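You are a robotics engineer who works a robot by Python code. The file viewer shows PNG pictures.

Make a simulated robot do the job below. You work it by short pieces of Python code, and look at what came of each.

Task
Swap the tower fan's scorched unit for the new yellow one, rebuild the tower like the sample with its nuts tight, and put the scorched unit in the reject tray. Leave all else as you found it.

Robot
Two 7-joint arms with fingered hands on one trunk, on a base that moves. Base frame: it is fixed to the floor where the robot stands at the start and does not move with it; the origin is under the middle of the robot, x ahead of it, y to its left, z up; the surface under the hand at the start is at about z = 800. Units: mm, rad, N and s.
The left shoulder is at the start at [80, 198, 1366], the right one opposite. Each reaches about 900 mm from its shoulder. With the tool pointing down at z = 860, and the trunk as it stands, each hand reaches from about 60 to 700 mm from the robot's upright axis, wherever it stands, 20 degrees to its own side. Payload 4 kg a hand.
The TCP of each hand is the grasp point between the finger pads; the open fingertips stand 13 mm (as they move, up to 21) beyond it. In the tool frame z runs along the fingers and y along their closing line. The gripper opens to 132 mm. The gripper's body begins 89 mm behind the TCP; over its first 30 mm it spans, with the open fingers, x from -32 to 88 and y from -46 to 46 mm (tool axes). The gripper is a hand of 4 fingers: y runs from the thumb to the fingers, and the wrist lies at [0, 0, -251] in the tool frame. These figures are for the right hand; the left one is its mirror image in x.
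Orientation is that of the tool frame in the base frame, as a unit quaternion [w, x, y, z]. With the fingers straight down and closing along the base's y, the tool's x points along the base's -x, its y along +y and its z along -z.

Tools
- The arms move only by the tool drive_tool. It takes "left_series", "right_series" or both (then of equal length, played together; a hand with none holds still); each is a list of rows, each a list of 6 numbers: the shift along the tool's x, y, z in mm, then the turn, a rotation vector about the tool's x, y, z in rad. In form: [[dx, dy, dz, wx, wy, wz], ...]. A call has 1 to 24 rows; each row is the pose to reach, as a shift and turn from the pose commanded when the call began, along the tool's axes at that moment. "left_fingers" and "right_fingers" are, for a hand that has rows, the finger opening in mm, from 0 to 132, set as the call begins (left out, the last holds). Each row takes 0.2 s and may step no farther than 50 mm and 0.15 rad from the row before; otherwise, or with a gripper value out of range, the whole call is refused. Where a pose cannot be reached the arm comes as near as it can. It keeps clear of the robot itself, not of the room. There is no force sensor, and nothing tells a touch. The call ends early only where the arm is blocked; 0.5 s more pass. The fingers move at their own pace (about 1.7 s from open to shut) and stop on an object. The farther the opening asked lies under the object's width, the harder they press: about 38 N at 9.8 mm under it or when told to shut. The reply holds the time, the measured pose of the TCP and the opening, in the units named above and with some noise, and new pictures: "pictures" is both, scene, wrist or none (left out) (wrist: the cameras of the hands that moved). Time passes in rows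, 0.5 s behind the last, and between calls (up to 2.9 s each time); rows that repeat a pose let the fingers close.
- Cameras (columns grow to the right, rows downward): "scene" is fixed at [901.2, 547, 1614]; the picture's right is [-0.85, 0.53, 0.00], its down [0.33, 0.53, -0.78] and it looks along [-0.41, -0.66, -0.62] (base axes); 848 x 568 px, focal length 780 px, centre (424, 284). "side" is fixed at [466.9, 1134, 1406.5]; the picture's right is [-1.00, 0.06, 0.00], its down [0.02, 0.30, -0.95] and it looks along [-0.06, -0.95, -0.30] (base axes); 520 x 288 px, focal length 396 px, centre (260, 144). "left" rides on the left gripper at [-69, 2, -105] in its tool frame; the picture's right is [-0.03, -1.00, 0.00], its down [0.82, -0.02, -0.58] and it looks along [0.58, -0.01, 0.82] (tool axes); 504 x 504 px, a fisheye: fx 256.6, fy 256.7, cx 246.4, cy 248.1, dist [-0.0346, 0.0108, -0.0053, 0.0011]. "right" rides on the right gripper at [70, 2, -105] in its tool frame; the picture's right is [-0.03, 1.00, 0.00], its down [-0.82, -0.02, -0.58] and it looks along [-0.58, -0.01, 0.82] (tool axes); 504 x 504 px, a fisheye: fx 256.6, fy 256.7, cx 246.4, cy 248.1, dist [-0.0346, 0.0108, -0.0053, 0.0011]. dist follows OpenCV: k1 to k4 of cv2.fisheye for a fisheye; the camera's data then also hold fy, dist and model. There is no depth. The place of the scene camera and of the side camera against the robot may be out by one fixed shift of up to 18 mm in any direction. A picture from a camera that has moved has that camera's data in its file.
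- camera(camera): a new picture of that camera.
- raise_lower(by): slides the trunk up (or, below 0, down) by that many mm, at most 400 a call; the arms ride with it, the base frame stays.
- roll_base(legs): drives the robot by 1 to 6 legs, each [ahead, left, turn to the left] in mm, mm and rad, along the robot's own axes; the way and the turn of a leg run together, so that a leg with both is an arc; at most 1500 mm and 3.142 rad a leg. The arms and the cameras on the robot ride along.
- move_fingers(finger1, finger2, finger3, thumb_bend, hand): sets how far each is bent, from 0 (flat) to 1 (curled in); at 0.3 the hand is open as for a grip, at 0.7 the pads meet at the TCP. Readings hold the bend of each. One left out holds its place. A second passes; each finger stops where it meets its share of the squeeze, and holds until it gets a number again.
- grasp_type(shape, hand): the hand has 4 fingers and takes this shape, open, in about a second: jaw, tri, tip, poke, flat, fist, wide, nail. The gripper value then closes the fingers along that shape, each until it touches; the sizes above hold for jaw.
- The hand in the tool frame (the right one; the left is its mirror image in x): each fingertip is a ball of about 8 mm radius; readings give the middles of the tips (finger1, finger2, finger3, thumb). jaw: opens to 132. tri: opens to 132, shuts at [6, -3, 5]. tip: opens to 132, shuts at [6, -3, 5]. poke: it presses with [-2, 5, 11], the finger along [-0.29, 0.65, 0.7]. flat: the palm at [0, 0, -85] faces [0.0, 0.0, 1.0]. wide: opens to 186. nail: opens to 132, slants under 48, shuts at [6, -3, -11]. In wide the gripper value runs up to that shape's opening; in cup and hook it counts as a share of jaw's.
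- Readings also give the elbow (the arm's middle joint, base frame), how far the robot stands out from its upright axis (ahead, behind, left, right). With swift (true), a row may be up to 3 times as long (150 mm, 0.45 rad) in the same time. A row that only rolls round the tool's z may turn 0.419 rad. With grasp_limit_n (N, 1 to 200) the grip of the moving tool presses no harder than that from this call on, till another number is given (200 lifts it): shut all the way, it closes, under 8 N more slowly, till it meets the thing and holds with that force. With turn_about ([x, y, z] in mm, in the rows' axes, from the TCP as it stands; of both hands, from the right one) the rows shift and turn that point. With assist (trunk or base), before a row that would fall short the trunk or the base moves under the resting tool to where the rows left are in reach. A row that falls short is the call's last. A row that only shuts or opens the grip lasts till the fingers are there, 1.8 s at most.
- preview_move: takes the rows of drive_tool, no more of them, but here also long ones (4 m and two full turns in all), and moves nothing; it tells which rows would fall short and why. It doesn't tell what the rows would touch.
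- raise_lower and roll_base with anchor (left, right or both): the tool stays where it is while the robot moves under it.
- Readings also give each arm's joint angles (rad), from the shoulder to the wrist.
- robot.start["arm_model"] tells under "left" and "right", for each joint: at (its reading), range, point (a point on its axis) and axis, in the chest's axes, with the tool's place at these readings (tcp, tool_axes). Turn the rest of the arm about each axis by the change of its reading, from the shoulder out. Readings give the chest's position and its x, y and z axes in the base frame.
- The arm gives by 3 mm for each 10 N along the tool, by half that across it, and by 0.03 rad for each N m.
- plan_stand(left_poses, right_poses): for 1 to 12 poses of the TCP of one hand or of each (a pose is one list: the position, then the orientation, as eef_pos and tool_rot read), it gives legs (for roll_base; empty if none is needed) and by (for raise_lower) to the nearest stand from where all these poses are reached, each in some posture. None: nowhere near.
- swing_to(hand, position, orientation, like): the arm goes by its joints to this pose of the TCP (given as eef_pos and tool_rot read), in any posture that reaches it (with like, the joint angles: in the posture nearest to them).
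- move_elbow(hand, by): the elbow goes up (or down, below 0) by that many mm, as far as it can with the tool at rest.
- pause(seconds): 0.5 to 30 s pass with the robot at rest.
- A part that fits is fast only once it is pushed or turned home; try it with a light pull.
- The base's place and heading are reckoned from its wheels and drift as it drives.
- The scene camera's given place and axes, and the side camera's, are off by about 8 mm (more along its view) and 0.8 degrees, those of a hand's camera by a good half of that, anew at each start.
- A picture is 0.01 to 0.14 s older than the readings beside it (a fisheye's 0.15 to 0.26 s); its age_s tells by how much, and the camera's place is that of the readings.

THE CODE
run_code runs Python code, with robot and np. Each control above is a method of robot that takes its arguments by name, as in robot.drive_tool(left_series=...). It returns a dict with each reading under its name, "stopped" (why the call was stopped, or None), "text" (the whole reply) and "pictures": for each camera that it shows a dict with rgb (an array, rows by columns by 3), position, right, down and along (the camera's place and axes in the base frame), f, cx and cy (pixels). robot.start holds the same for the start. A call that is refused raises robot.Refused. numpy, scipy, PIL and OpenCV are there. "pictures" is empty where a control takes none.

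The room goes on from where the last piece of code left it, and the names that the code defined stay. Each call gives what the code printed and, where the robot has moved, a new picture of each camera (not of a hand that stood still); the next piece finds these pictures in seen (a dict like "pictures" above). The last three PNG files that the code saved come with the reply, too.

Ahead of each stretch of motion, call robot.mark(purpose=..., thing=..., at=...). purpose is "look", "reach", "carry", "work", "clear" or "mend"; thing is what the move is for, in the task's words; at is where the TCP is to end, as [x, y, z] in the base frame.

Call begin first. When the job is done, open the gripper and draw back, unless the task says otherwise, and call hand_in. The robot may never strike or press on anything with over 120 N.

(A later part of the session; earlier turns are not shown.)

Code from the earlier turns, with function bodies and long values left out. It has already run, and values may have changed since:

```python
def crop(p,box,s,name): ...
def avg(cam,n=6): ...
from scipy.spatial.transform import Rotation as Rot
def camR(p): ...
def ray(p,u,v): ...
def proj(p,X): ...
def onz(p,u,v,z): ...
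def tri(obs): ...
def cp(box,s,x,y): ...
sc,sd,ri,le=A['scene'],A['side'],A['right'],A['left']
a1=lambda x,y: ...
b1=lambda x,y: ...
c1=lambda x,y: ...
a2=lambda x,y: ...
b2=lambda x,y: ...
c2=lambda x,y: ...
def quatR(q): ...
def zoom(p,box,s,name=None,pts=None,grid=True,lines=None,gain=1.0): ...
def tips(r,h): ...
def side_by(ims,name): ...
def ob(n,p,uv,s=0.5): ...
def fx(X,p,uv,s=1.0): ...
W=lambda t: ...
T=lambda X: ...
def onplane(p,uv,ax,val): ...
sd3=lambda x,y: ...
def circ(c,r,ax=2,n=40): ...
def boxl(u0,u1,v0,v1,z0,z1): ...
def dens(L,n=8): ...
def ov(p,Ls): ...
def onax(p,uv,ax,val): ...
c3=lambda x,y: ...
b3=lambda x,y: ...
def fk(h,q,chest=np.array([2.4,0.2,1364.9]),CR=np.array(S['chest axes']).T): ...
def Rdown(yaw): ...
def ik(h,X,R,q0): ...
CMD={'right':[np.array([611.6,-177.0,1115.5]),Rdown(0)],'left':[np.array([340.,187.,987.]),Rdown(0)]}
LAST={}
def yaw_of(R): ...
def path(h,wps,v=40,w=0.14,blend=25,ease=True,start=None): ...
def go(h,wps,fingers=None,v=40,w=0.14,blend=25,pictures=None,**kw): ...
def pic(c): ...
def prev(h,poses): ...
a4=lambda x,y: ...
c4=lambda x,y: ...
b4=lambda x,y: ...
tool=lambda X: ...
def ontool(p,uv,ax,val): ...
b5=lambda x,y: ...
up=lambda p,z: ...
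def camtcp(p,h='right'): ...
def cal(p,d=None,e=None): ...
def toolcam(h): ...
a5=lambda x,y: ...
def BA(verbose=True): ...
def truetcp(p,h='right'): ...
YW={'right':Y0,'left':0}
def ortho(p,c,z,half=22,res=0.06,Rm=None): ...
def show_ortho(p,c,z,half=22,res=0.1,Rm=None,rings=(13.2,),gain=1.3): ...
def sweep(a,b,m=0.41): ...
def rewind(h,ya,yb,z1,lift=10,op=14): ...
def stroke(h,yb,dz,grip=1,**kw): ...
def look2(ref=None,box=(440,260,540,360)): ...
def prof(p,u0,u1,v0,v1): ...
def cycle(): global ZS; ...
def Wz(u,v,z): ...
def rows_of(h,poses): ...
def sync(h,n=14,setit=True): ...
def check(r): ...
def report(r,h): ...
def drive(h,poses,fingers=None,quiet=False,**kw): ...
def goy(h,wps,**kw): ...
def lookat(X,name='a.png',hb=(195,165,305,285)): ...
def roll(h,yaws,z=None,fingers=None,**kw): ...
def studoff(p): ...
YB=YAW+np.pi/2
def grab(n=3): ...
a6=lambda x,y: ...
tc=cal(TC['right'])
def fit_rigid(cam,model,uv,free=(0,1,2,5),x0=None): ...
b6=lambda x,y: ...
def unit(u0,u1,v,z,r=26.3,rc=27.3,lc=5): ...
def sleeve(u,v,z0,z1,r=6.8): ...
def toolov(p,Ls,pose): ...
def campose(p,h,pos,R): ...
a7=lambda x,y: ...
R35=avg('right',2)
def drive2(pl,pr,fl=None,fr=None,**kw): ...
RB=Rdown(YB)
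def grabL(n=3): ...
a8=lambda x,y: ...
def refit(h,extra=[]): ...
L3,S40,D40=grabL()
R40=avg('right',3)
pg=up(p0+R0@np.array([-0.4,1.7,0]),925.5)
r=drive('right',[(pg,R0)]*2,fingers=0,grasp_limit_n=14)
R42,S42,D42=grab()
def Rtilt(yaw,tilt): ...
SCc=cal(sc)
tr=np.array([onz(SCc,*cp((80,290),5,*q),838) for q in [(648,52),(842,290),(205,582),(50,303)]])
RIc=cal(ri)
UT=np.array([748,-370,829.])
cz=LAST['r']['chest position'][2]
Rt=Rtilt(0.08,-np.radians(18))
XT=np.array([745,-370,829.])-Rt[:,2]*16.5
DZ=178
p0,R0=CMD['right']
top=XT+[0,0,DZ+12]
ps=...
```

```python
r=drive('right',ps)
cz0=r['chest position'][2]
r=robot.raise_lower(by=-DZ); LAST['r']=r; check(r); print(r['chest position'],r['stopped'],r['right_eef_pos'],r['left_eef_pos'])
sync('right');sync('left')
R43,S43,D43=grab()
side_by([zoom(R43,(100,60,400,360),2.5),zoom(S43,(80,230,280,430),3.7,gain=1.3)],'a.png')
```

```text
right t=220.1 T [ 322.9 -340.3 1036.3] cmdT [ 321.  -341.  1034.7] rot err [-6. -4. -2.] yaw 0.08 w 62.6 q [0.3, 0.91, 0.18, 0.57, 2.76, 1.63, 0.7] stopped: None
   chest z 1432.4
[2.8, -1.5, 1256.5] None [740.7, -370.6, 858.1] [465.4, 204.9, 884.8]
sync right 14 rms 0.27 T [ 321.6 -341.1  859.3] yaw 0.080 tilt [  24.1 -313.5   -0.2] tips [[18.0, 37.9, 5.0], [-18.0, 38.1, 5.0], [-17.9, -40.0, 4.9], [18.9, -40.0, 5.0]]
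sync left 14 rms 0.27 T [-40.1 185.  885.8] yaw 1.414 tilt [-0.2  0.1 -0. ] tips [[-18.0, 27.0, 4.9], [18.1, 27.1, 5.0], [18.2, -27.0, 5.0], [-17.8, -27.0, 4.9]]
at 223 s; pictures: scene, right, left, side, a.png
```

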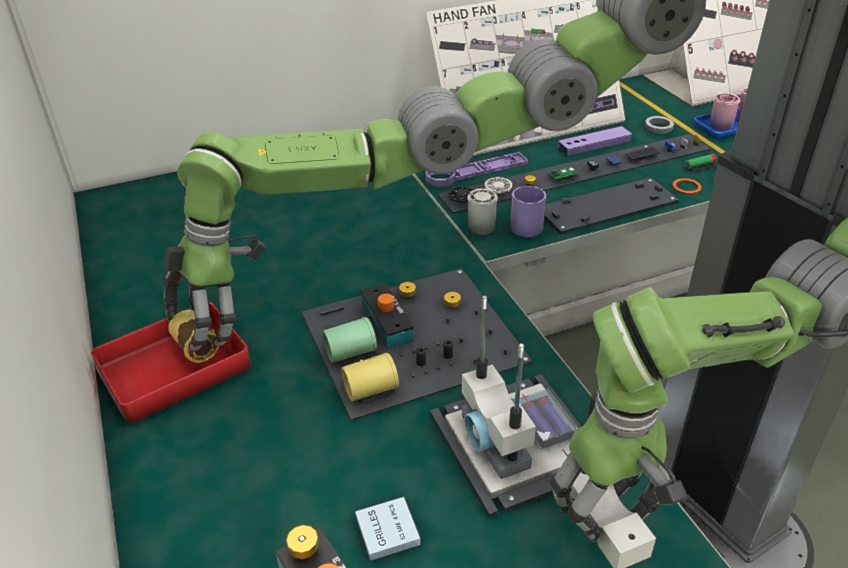

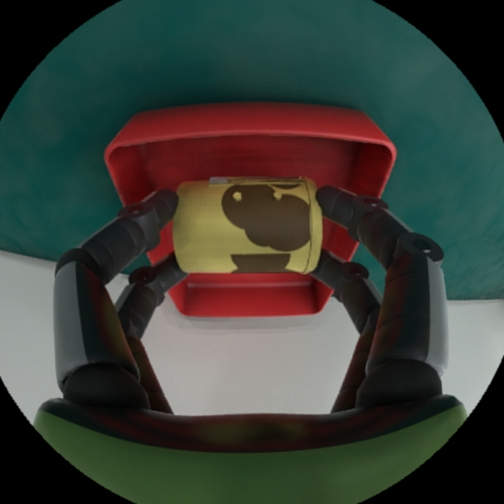

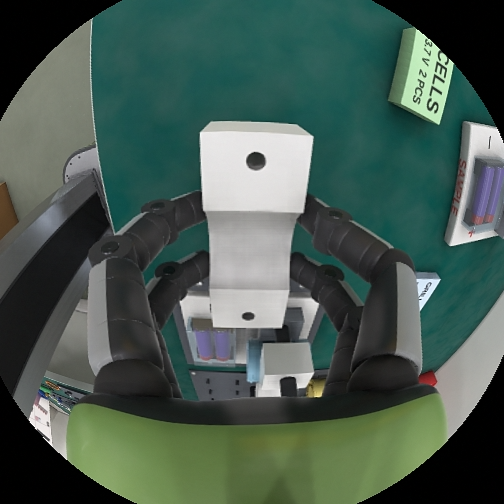

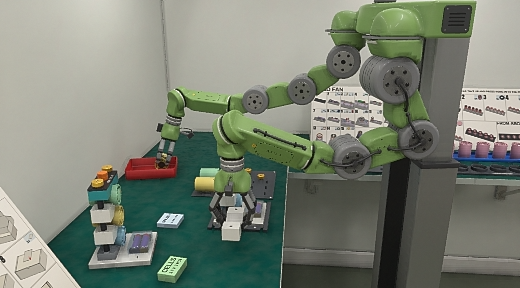

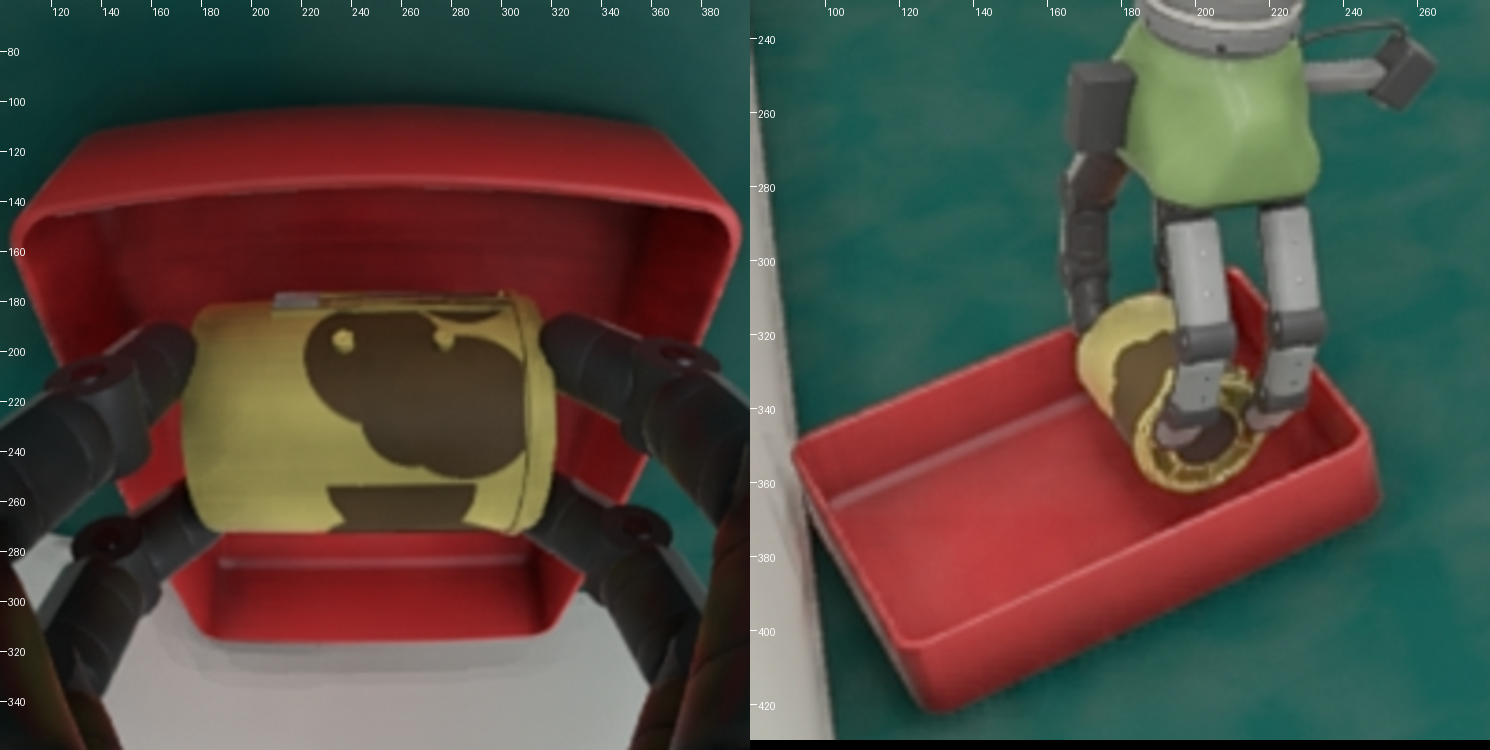

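```python
p0,R0=CMD['right']
r=drive('right',[(up(p0,z),R0) for z in (853,848,844.8,843.3)])
robot.mark(purpose='clear',thing='scorched unit',at=up(p0,1030).tolist())
r=drive('right',[(up(p0,z),R0) for z in (843.6,845,851,860)],fingers=77)
r=robot.raise_lower(by=DZ-2); LAST['r']=r; check(r); print(r['chest position'],r['stopped'],r['right_eef_pos'],r['left_eef_pos'])
sync('right');sync('left')
R44,S44,D44=grab()
side_by([zoom(R44,(150,100,350,300),3.5),zoom(S44,(80,260,280,430),3.7,gain=1.3)],'a.png')
```

```text
right t=224.1 T [ 321.8 -341.2  844.5] cmdT [ 321.6 -341.1  843.3] rot err [-2. -1.  1.] yaw 0.08 w 62.6 q [0.3, 0.94, 0.14, 0.54, 2.8, 1.57, 0.72] stopped: None
   chest z 1255.4
right t=226.9 T [ 321.  -341.4  859.2] cmdT [ 321.6 -341.1  860. ] rot err [-2. -1.  1.] yaw 0.08 w 75.4 q [0.3, 0.91, 0.18, 0.57, 2.76, 1.64, 0.7] stopped: None
   chest z 1255.9
[4.3, -0.7, 1430.1] None [740.1, -370.5, 1035.6] [466.3, 205.7, 1059.6]
sync right 14 rms 0.27 T [ 321.1 -341.2 1035.9] yaw 0.080 tilt [  24.  -313.5   -0.2] tips [[18.0, 45.9, 5.1], [-18.0, 46.2, 5.0], [-18.0, -46.9, 4.9], [19.1, -45.9, 5.3]]
sync left 14 rms 0.27 T [ -40.1  185.  1061.8] yaw 1.414 tilt [-0.2  0.1 -0. ] tips [[-18.0, 27.0, 4.9], [18.1, 27.1, 5.0], [18.2, -27.0, 5.0], [-17.8, -27.0, 4.9]]
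at 230 s; pictures: scene, right, left, side, a.png
```

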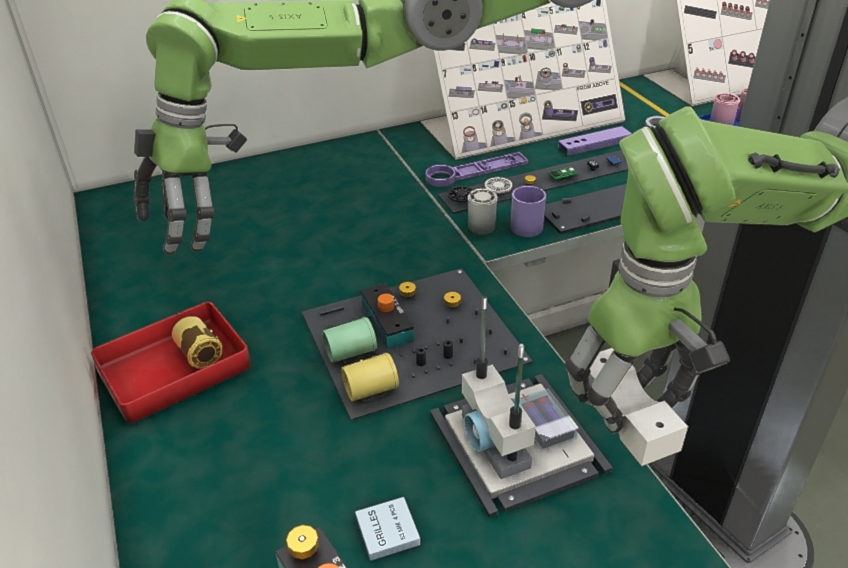

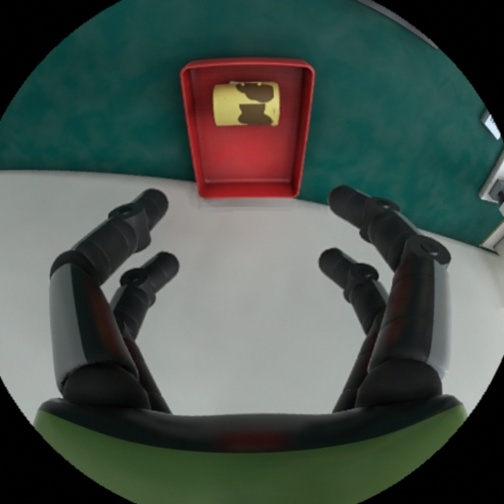

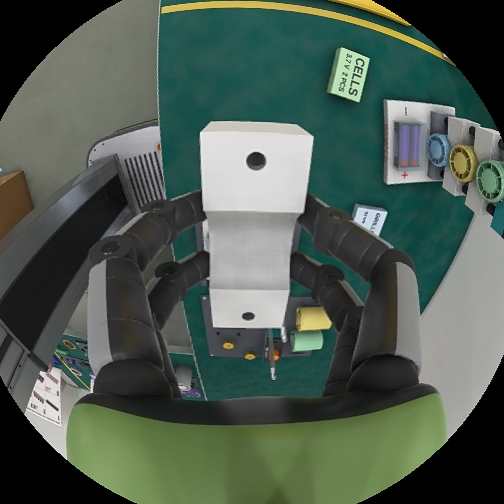

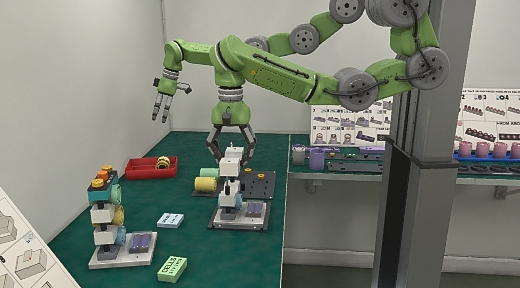

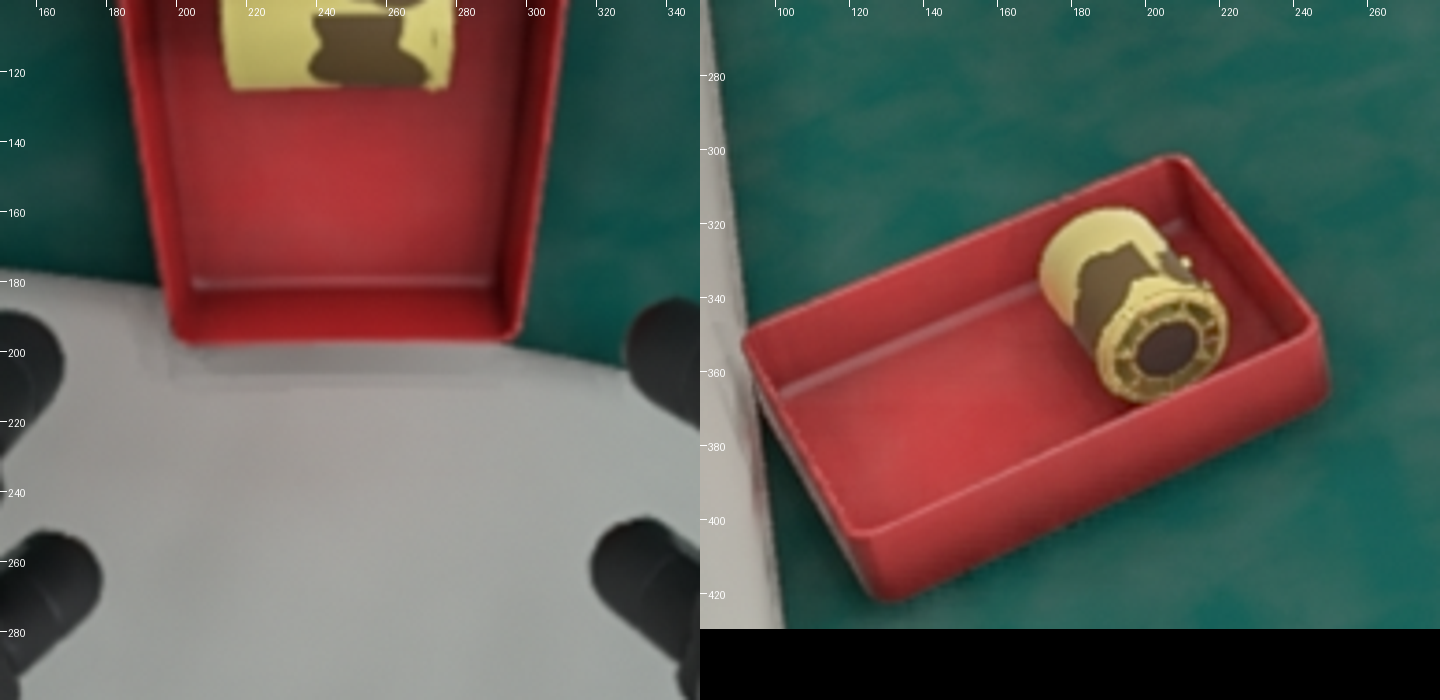

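```python
robot.mark(purpose='reach',thing='new yellow unit',at=Wz(115,-165,846).tolist())
r=go('right',[(Wz(150,-200,950),Rdown(1.15)),(Wz(115,-165,905),RB),(Wz(115,-165,875),RB)],fingers=86,v=40,blend=18); YW['right']=YB
R45,S45,D45=grab()
Q=campose(R45,'right',*CMD['right'])
M=unit(81.5,148.5,-165,829.5,25,26,4)
zoom(R45,(160,130,340,290),5,'a.png',lines=ov(Q,M))
side_by([zoom(R35,(165,305,305,410),6),zoom(R43,(100,90,400,150),2,gain=1.5)],'b.png')
```

```text
right t=233.3 T [ 116.2 -166.8  875.8] cmdT [ 115. -165.  875.] rot err [ 1. -2.  1.] yaw 1.42 w 81.8 q [-0.06, 0.21, 0.58, 0.75, 2.55, 1.87, -0.38] stopped: None
   chest z 1427.6
at 233 s; pictures: scene, right, side, a.png, b.png
```

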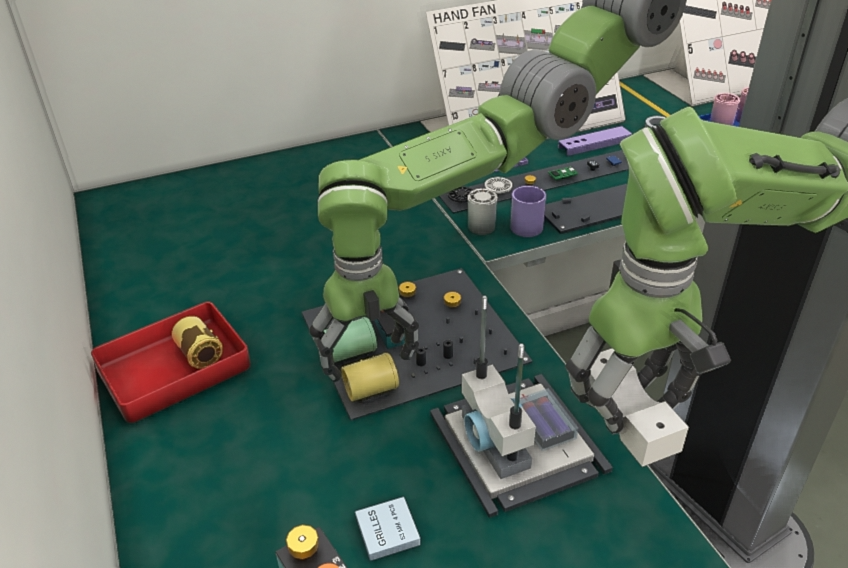

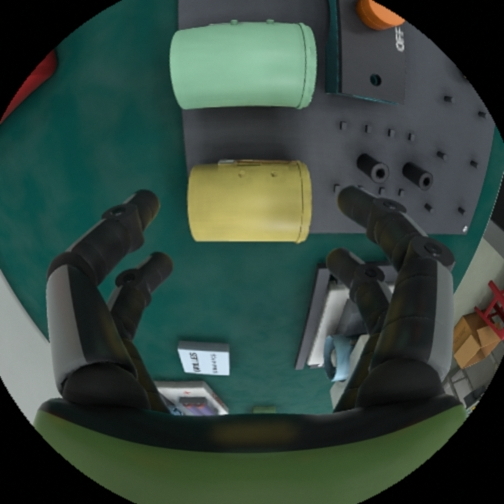

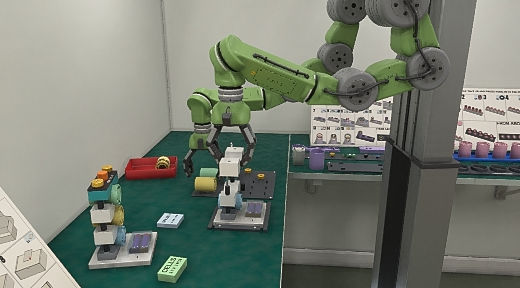

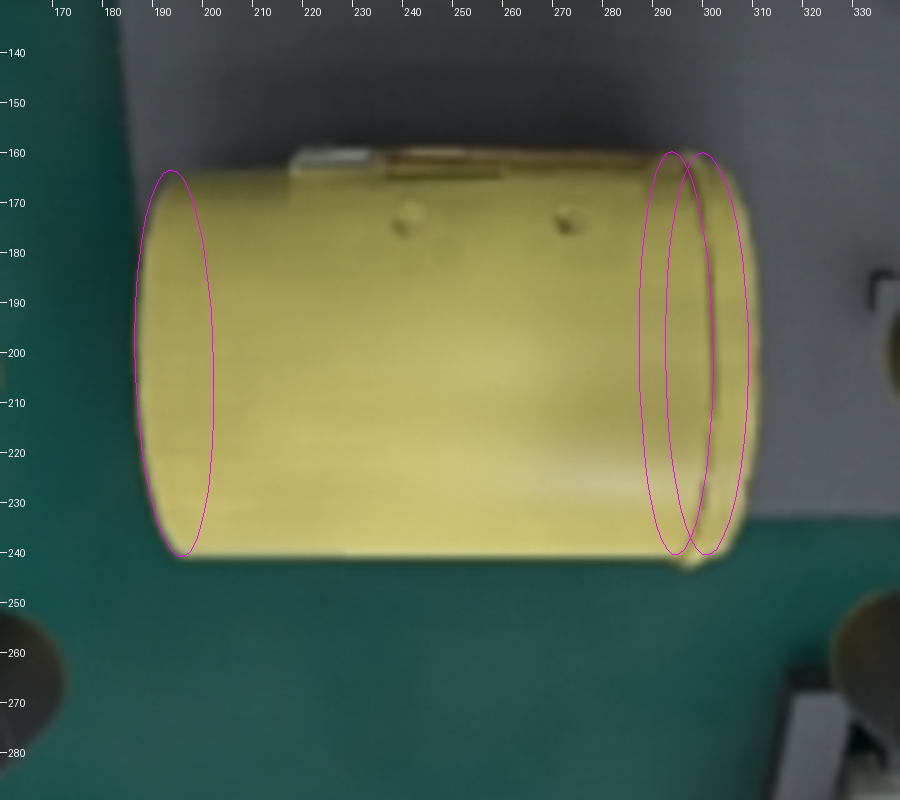

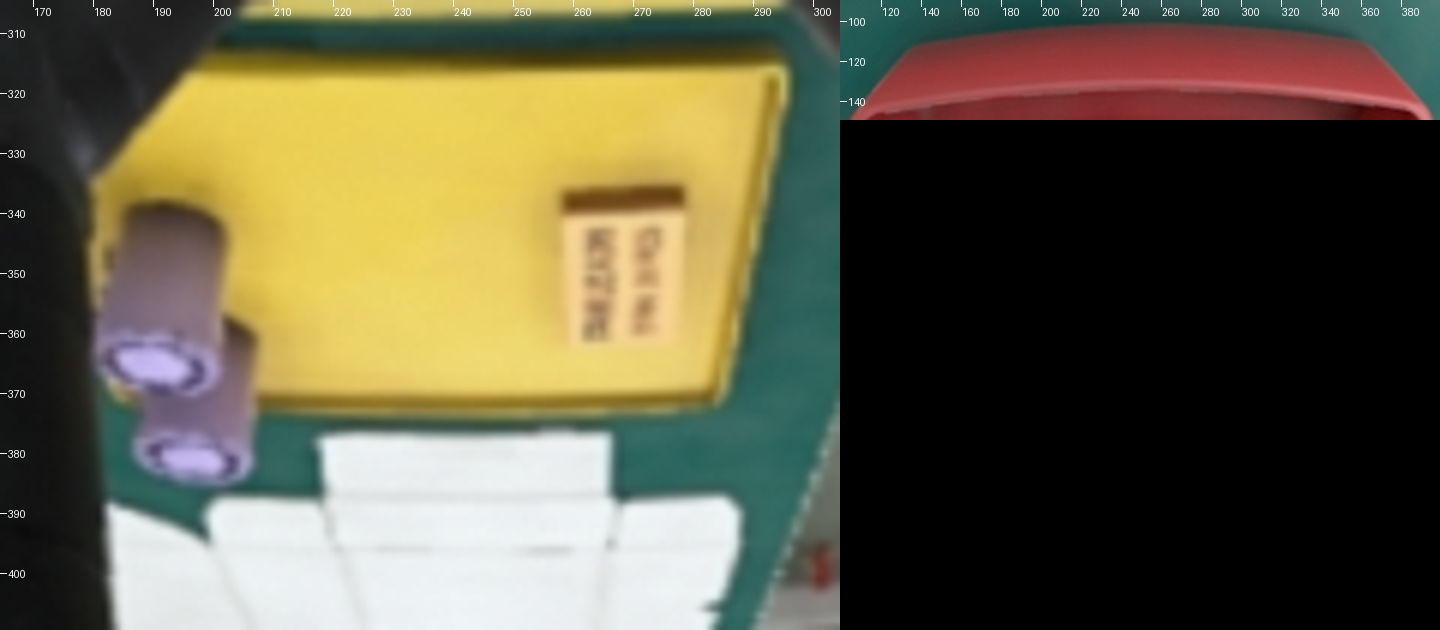

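```python
p0,R0=CMD['right']; pg=up(p0+R0@np.array([0,0.7,0]),846.3)
r=go('right',[(pg,R0)],v=12)
r=drive('right',[(pg,R0)]*2,fingers=0,grasp_limit_n=14); print(r['right_fingertips'])
R46=avg('right',2);R46['cam']='right'
robot.mark(purpose='carry',thing='new yellow unit',at=Wz(-1,-2,925).tolist())
ps=[(pg+[0,0,d],R0) for d in (3,10)]
ps+=path('right',[(up(pg,900),R0),(Wz(120,-60,1010),R0),(Wz(110,-2,1020),R0),(Wz(70,-2,1012),R0)],v=34,blend=16,start=ps[-1])
r=drive('right',ps)
R47,S47,D47=grab()
side_by([zoom(R42,(150,140,350,300),3.5),zoom(R47,(150,140,350,300),3.5)],'a.png')
```

```text
right t=234.4 T [ 114.7 -165.   847.2] cmdT [ 114.3 -165.   846.3] rot err [ 1. -2.  1.] yaw 1.42 w 81.8 q [-0.07, 0.25, 0.5, 0.72, 2.6, 1.76, -0.32] stopped: None
   chest z 1427.6
right t=236.2 T [ 114.4 -165.1  847.1] cmdT [ 114.3 -165.   846.3] rot err [ 1. -2.  1.] yaw 1.42 w 62.1 q [-0.07, 0.25, 0.5, 0.72, 2.6, 1.76, -0.32] stopped: None
   chest z 1427.6
[[18.1, 38.0, 4.4], [-18.4, 38.7, 4.7], [-18.5, -39.0, 5.1], [19.2, -39.0, 5.4]]
right t=239.3 T [  69.6   -0.7 1013. ] cmdT [  70.   -2. 1012.] rot err [ 1. -4. -1.] yaw 1.41 w 62.4 q [-0.41, 0.22, 0.85, 0.78, 2.27, 2.34, -0.3] stopped: None
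   chest z 1429.8
at 239 s; pictures: scene, right, side, a.png
```

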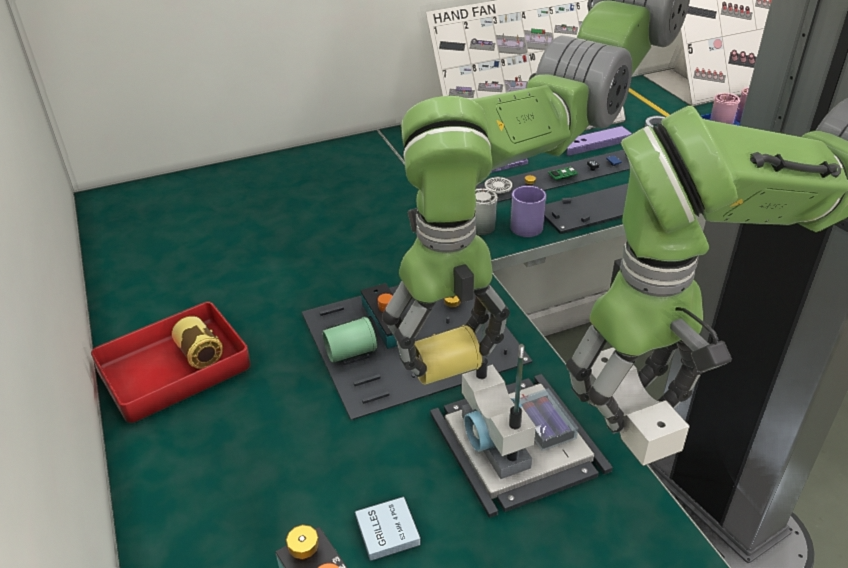

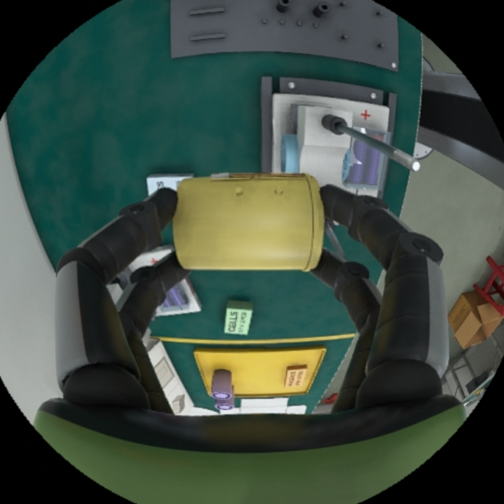

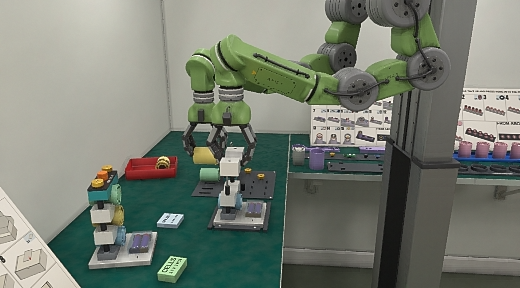

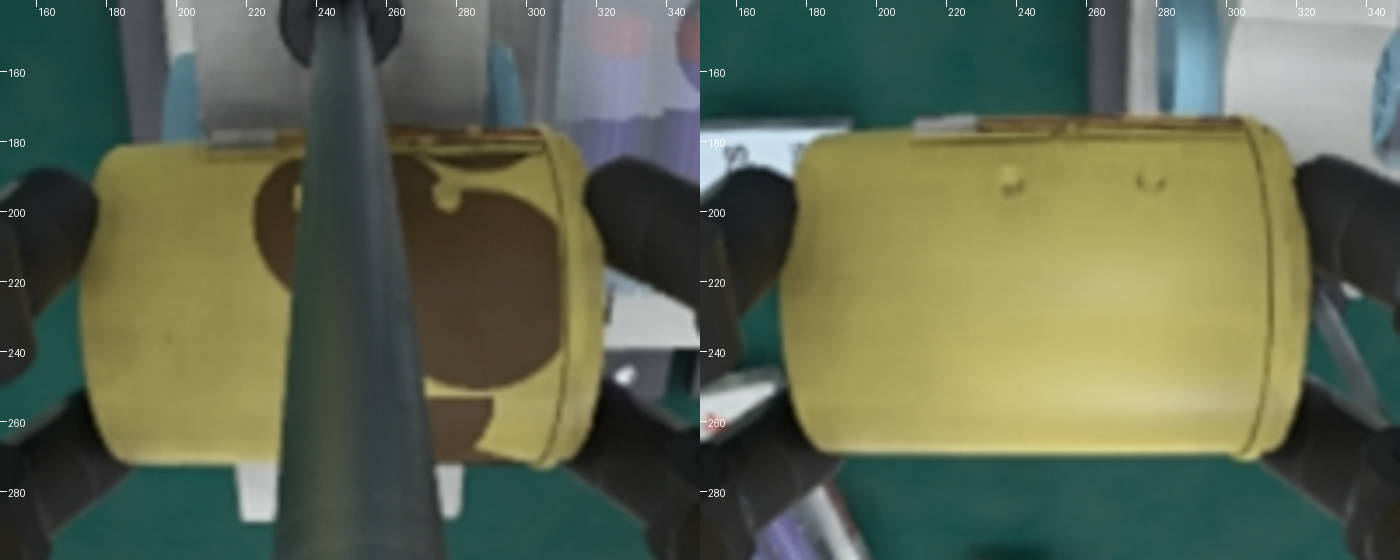

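```python
py=Wz(-1.0,-0.6,0)
r=go('right',[(up(py,992),RB),(up(py,940),RB)],v=24,blend=14)
R48,S48,D48=grab()
side_by([zoom(R48,(150,100,350,340),3.5),zoom(S48,(440,300,570,440),6,gain=1.3)],'a.png')
```

```text
right t=241.1 T [ -0.6  -0.8 942. ] cmdT [ -1.   -0.6 940. ] rot err [-4.  2.  1.] yaw 1.42 w 62.4 q [-0.5, -0.02, 0.8, 0.99, 2.35, 2.22, -0.13] stopped: None
   chest z 1429.8
at 241 s; pictures: scene, right, side, a.png
```

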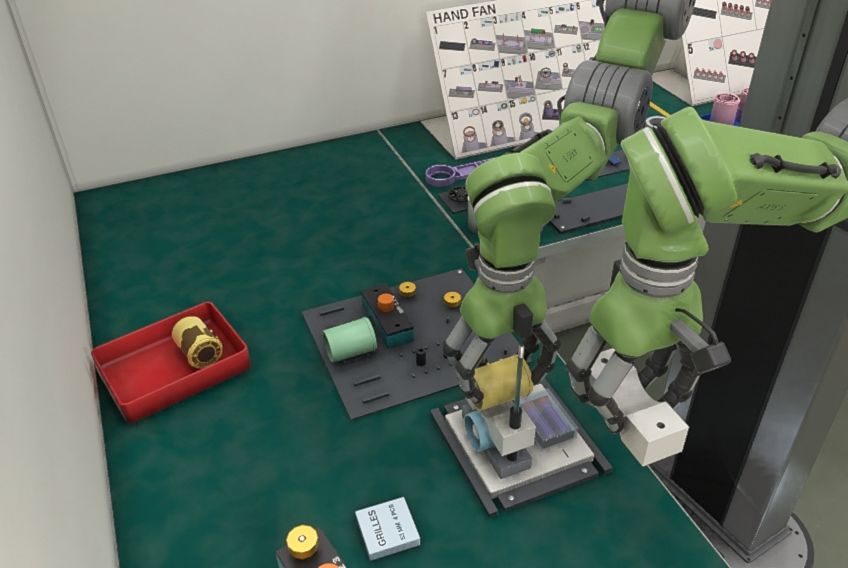

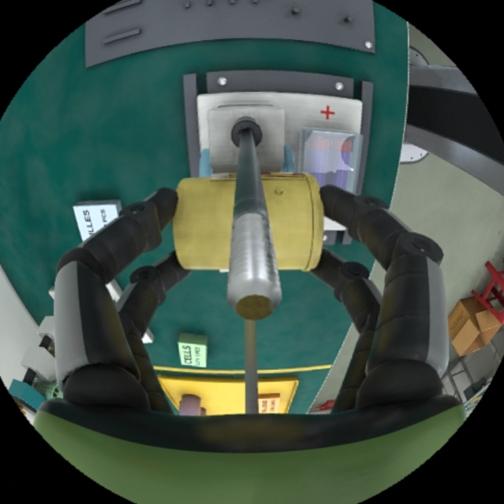

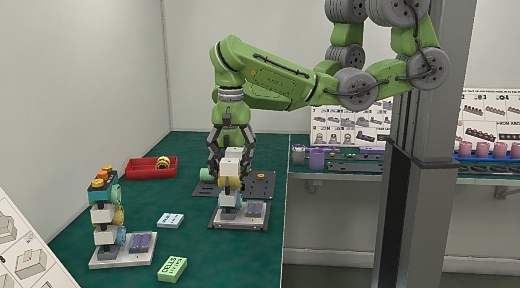

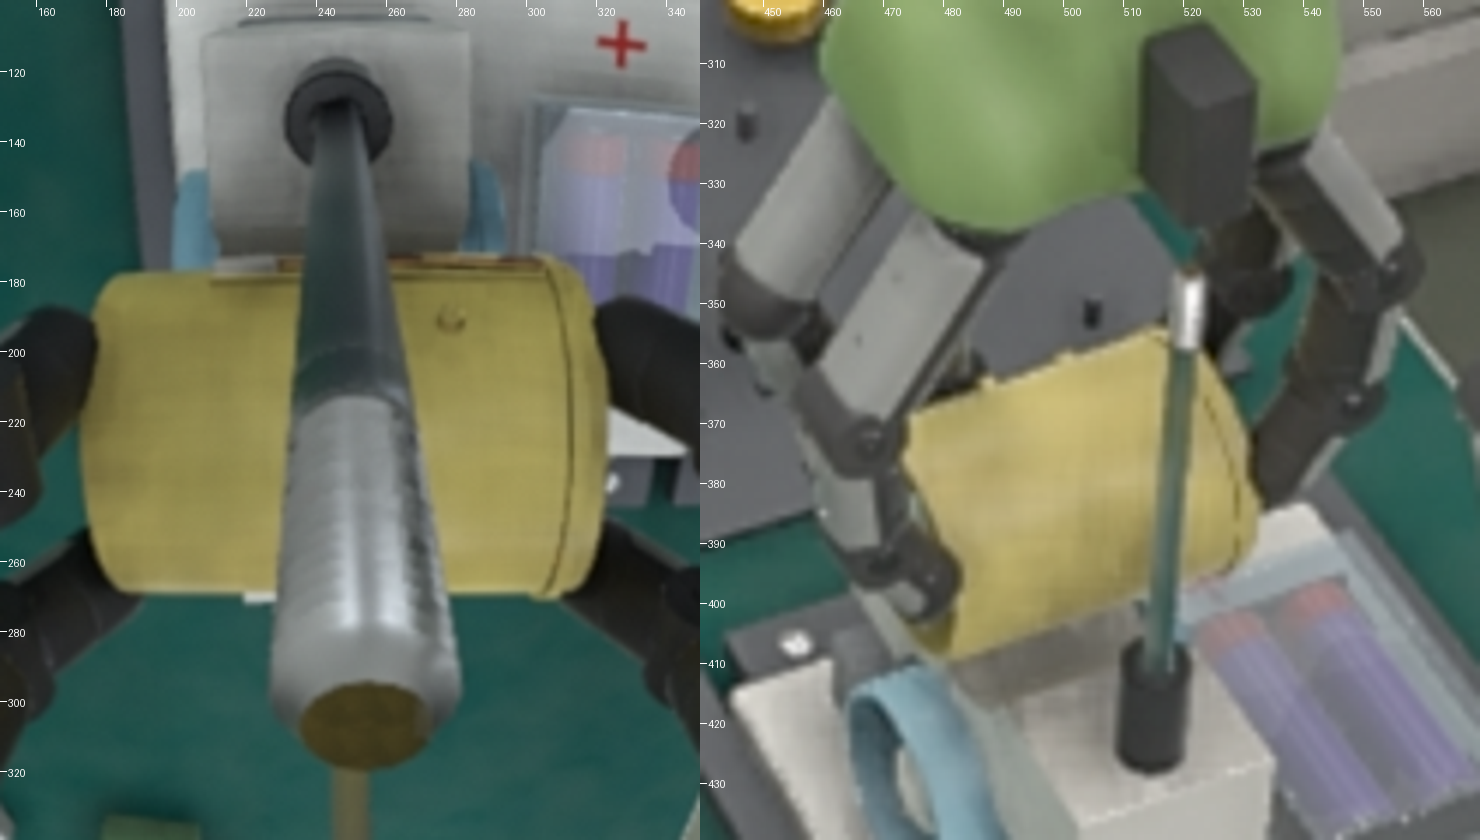

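```python
py=Wz(-0.2,-0.8,0)
r=drive('right',[(up(py,z),RB) for z in (935,930,926.5,924.5)])
R49,S49,D49=grab()
side_by([zoom(R42,(150,100,350,300),3.5),zoom(R49,(150,100,350,300),3.5)],'a.png')
side_by([zoom(S42,(440,320,560,440),6,gain=1.3),zoom(S49,(440,320,560,440),6,gain=1.3)],'b.png')
```

```text
right t=242.2 T [  0.2  -0.5 926.1] cmdT [ -0.2  -0.8 924.5] rot err [-1.  2.  1.] yaw 1.42 w 62.4 q [-0.5, 0.0, 0.75, 0.98, 2.39, 2.16, -0.1] stopped: None
   chest z 1429.8
at 242 s; pictures: scene, right, side, a.png, b.png
```

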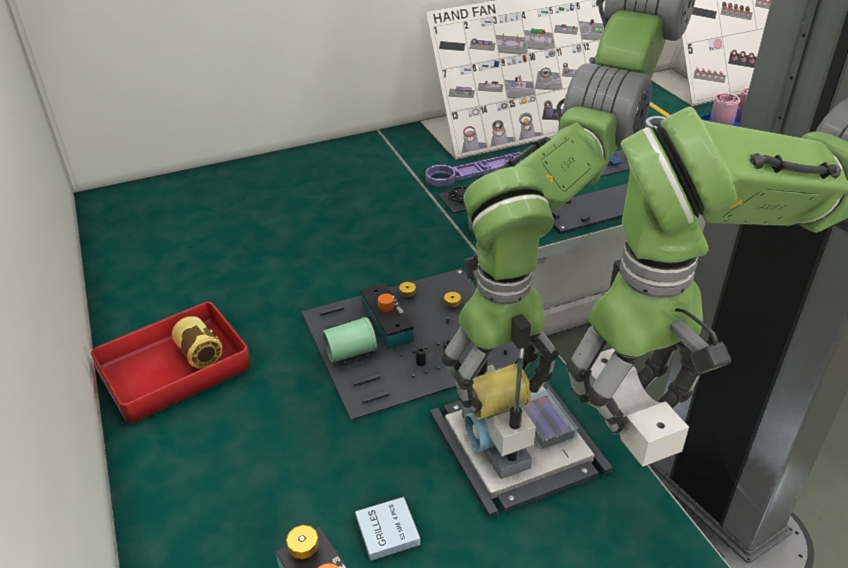

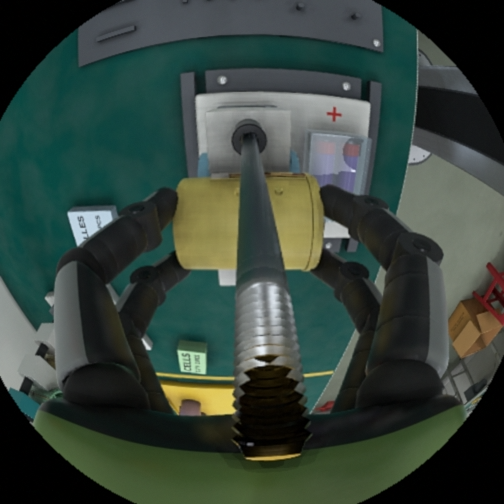

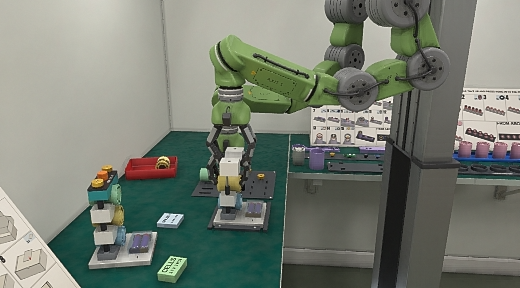

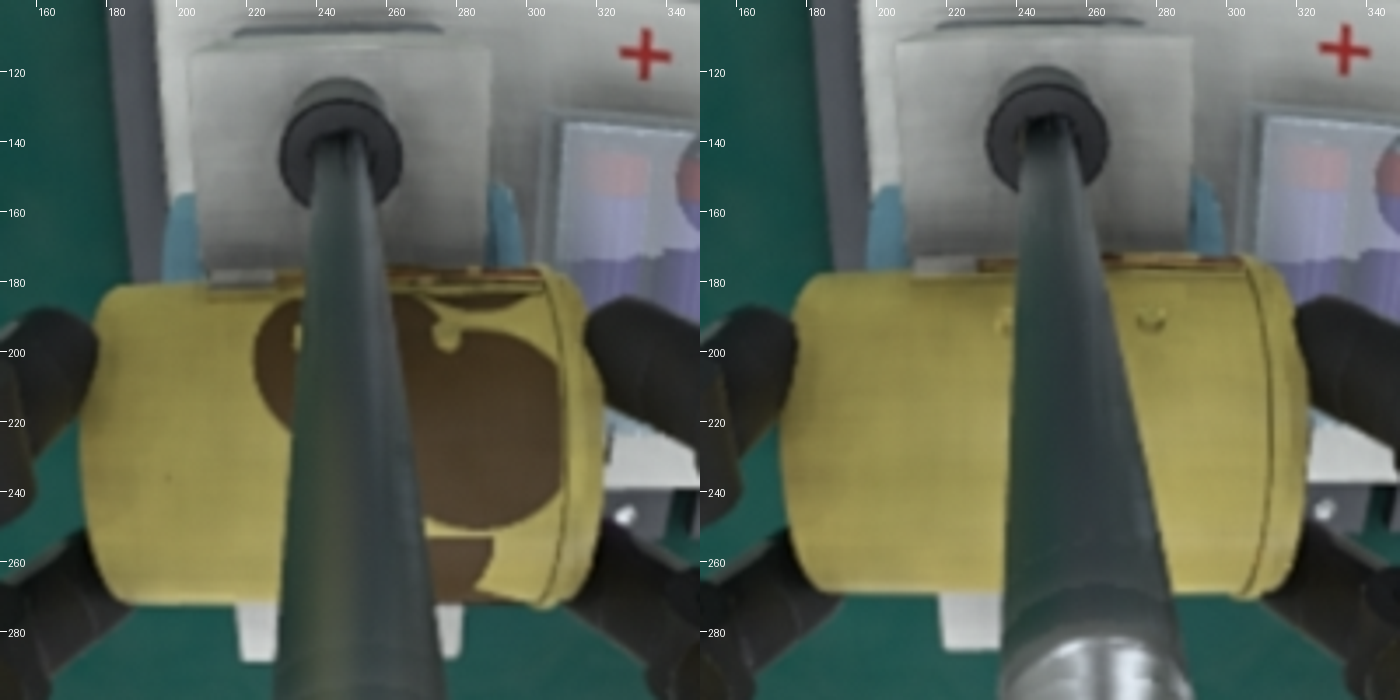

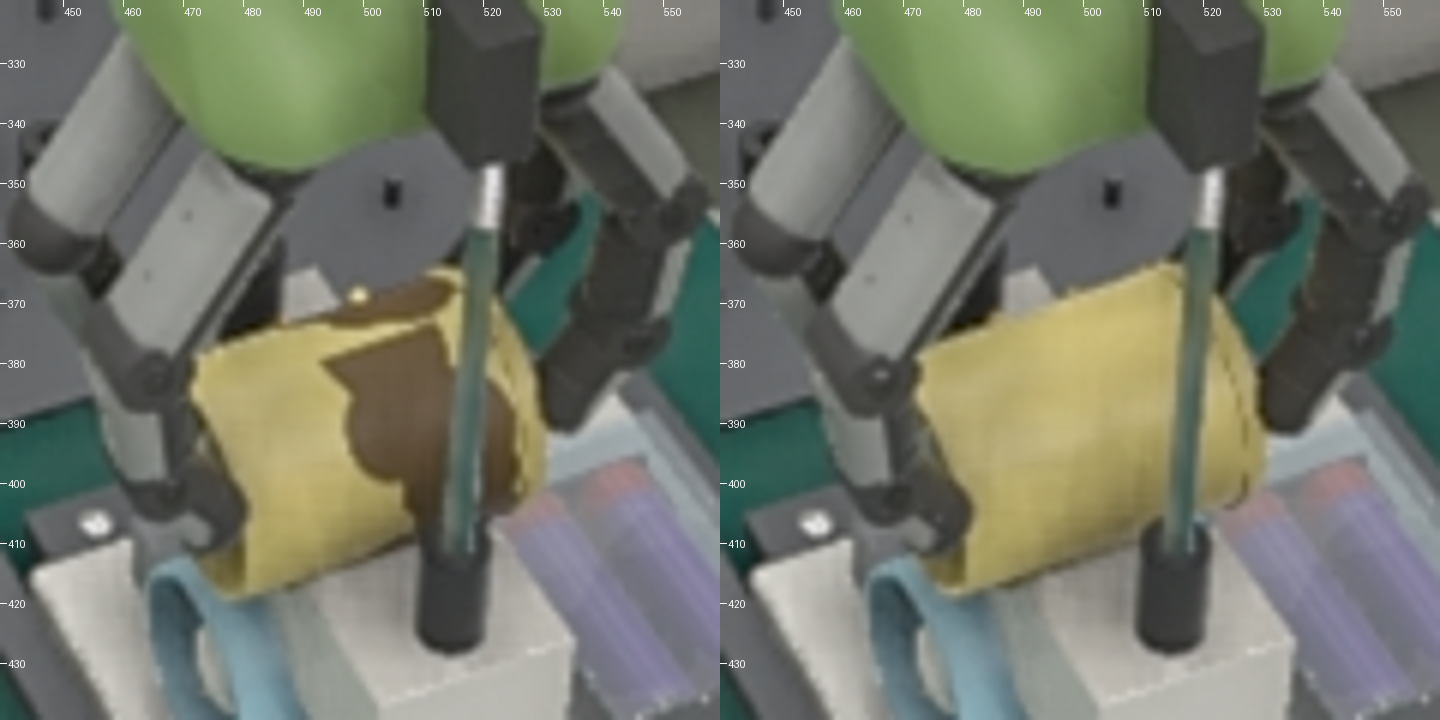

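```python
p0,R0=CMD['right']
robot.mark(purpose='clear',thing='new yellow unit',at=Wz(0,-185,1040).tolist())
r=drive('right',[(up(p0,z),R0) for z in (924.6,927,936,955,985)],fingers=80)
R50,S50,D50=grab()
robot.mark(purpose='carry',thing='upper saddle',at=Wz(-1,-1.7,945).tolist())
pr=path('right',[(up(p0,1060),RB),(Wz(0,-100,1060),RB),(Wz(0,-185,1040),RB)],v=36,blend=20)
pl=[tuple(CMD['left'])]*4+path('left',[(Wz(-5,30,1066),RB),(Wz(-1,-1.7,1066),RB),(Wz(-1,-1.7,1054),RB)],v=30,blend=8)
pl+=[pl[-1]]
r=drive2(pl,pr)
L5,S51,D51=grabL(); R51=avg('right',3);R51['cam']='right'
side_by([zoom(S40,(480,280,560,380),8,gain=1.0),zoom(S51,(480,280,560,380),8,gain=1.0)],'a.png')
side_by([zoom(R40,(215,320,295,420),8,gain=1.2),zoom(R51,(215,320,295,420),8,gain=1.2)],'b.png')
side_by([zoom(L3,(190,75,320,180),5.5),zoom(L5,(190,75,320,180),5.5)],'c.png')
```

```text
right t=244.5 T [ -0.8  -1.3 986.6] cmdT [ -0.2  -0.8 985. ] rot err [-1.  2. -1.] yaw 1.41 w 79.2 q [-0.5, -0.05, 0.93, 0.99, 2.24, 2.38, -0.25] stopped: None
   chest z 1429.8
left t=248.2 T [  -0.7    0.3 1053.3] cmdT [  -1.    -1.7 1054. ] rot err [-2. -1. -0.] yaw 1.41 w 38.6 q [-0.43, -0.17, 1.26, 0.87, 2.11, 2.57, -0.77] stopped: None
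   chest z 1433.3
right t=248.2 T [   0.1 -184.2 1039.6] cmdT [  -0. -185. 1040.] rot err [-3.  3.  1.] yaw 1.42 w 79.2 q [-0.09, -0.53, 1.44, 1.03, 2.13, 2.53, -0.76] stopped: None
   chest z 1433.3
at 248 s; pictures: scene, right, left, side, a.png, b.png, c.png
```

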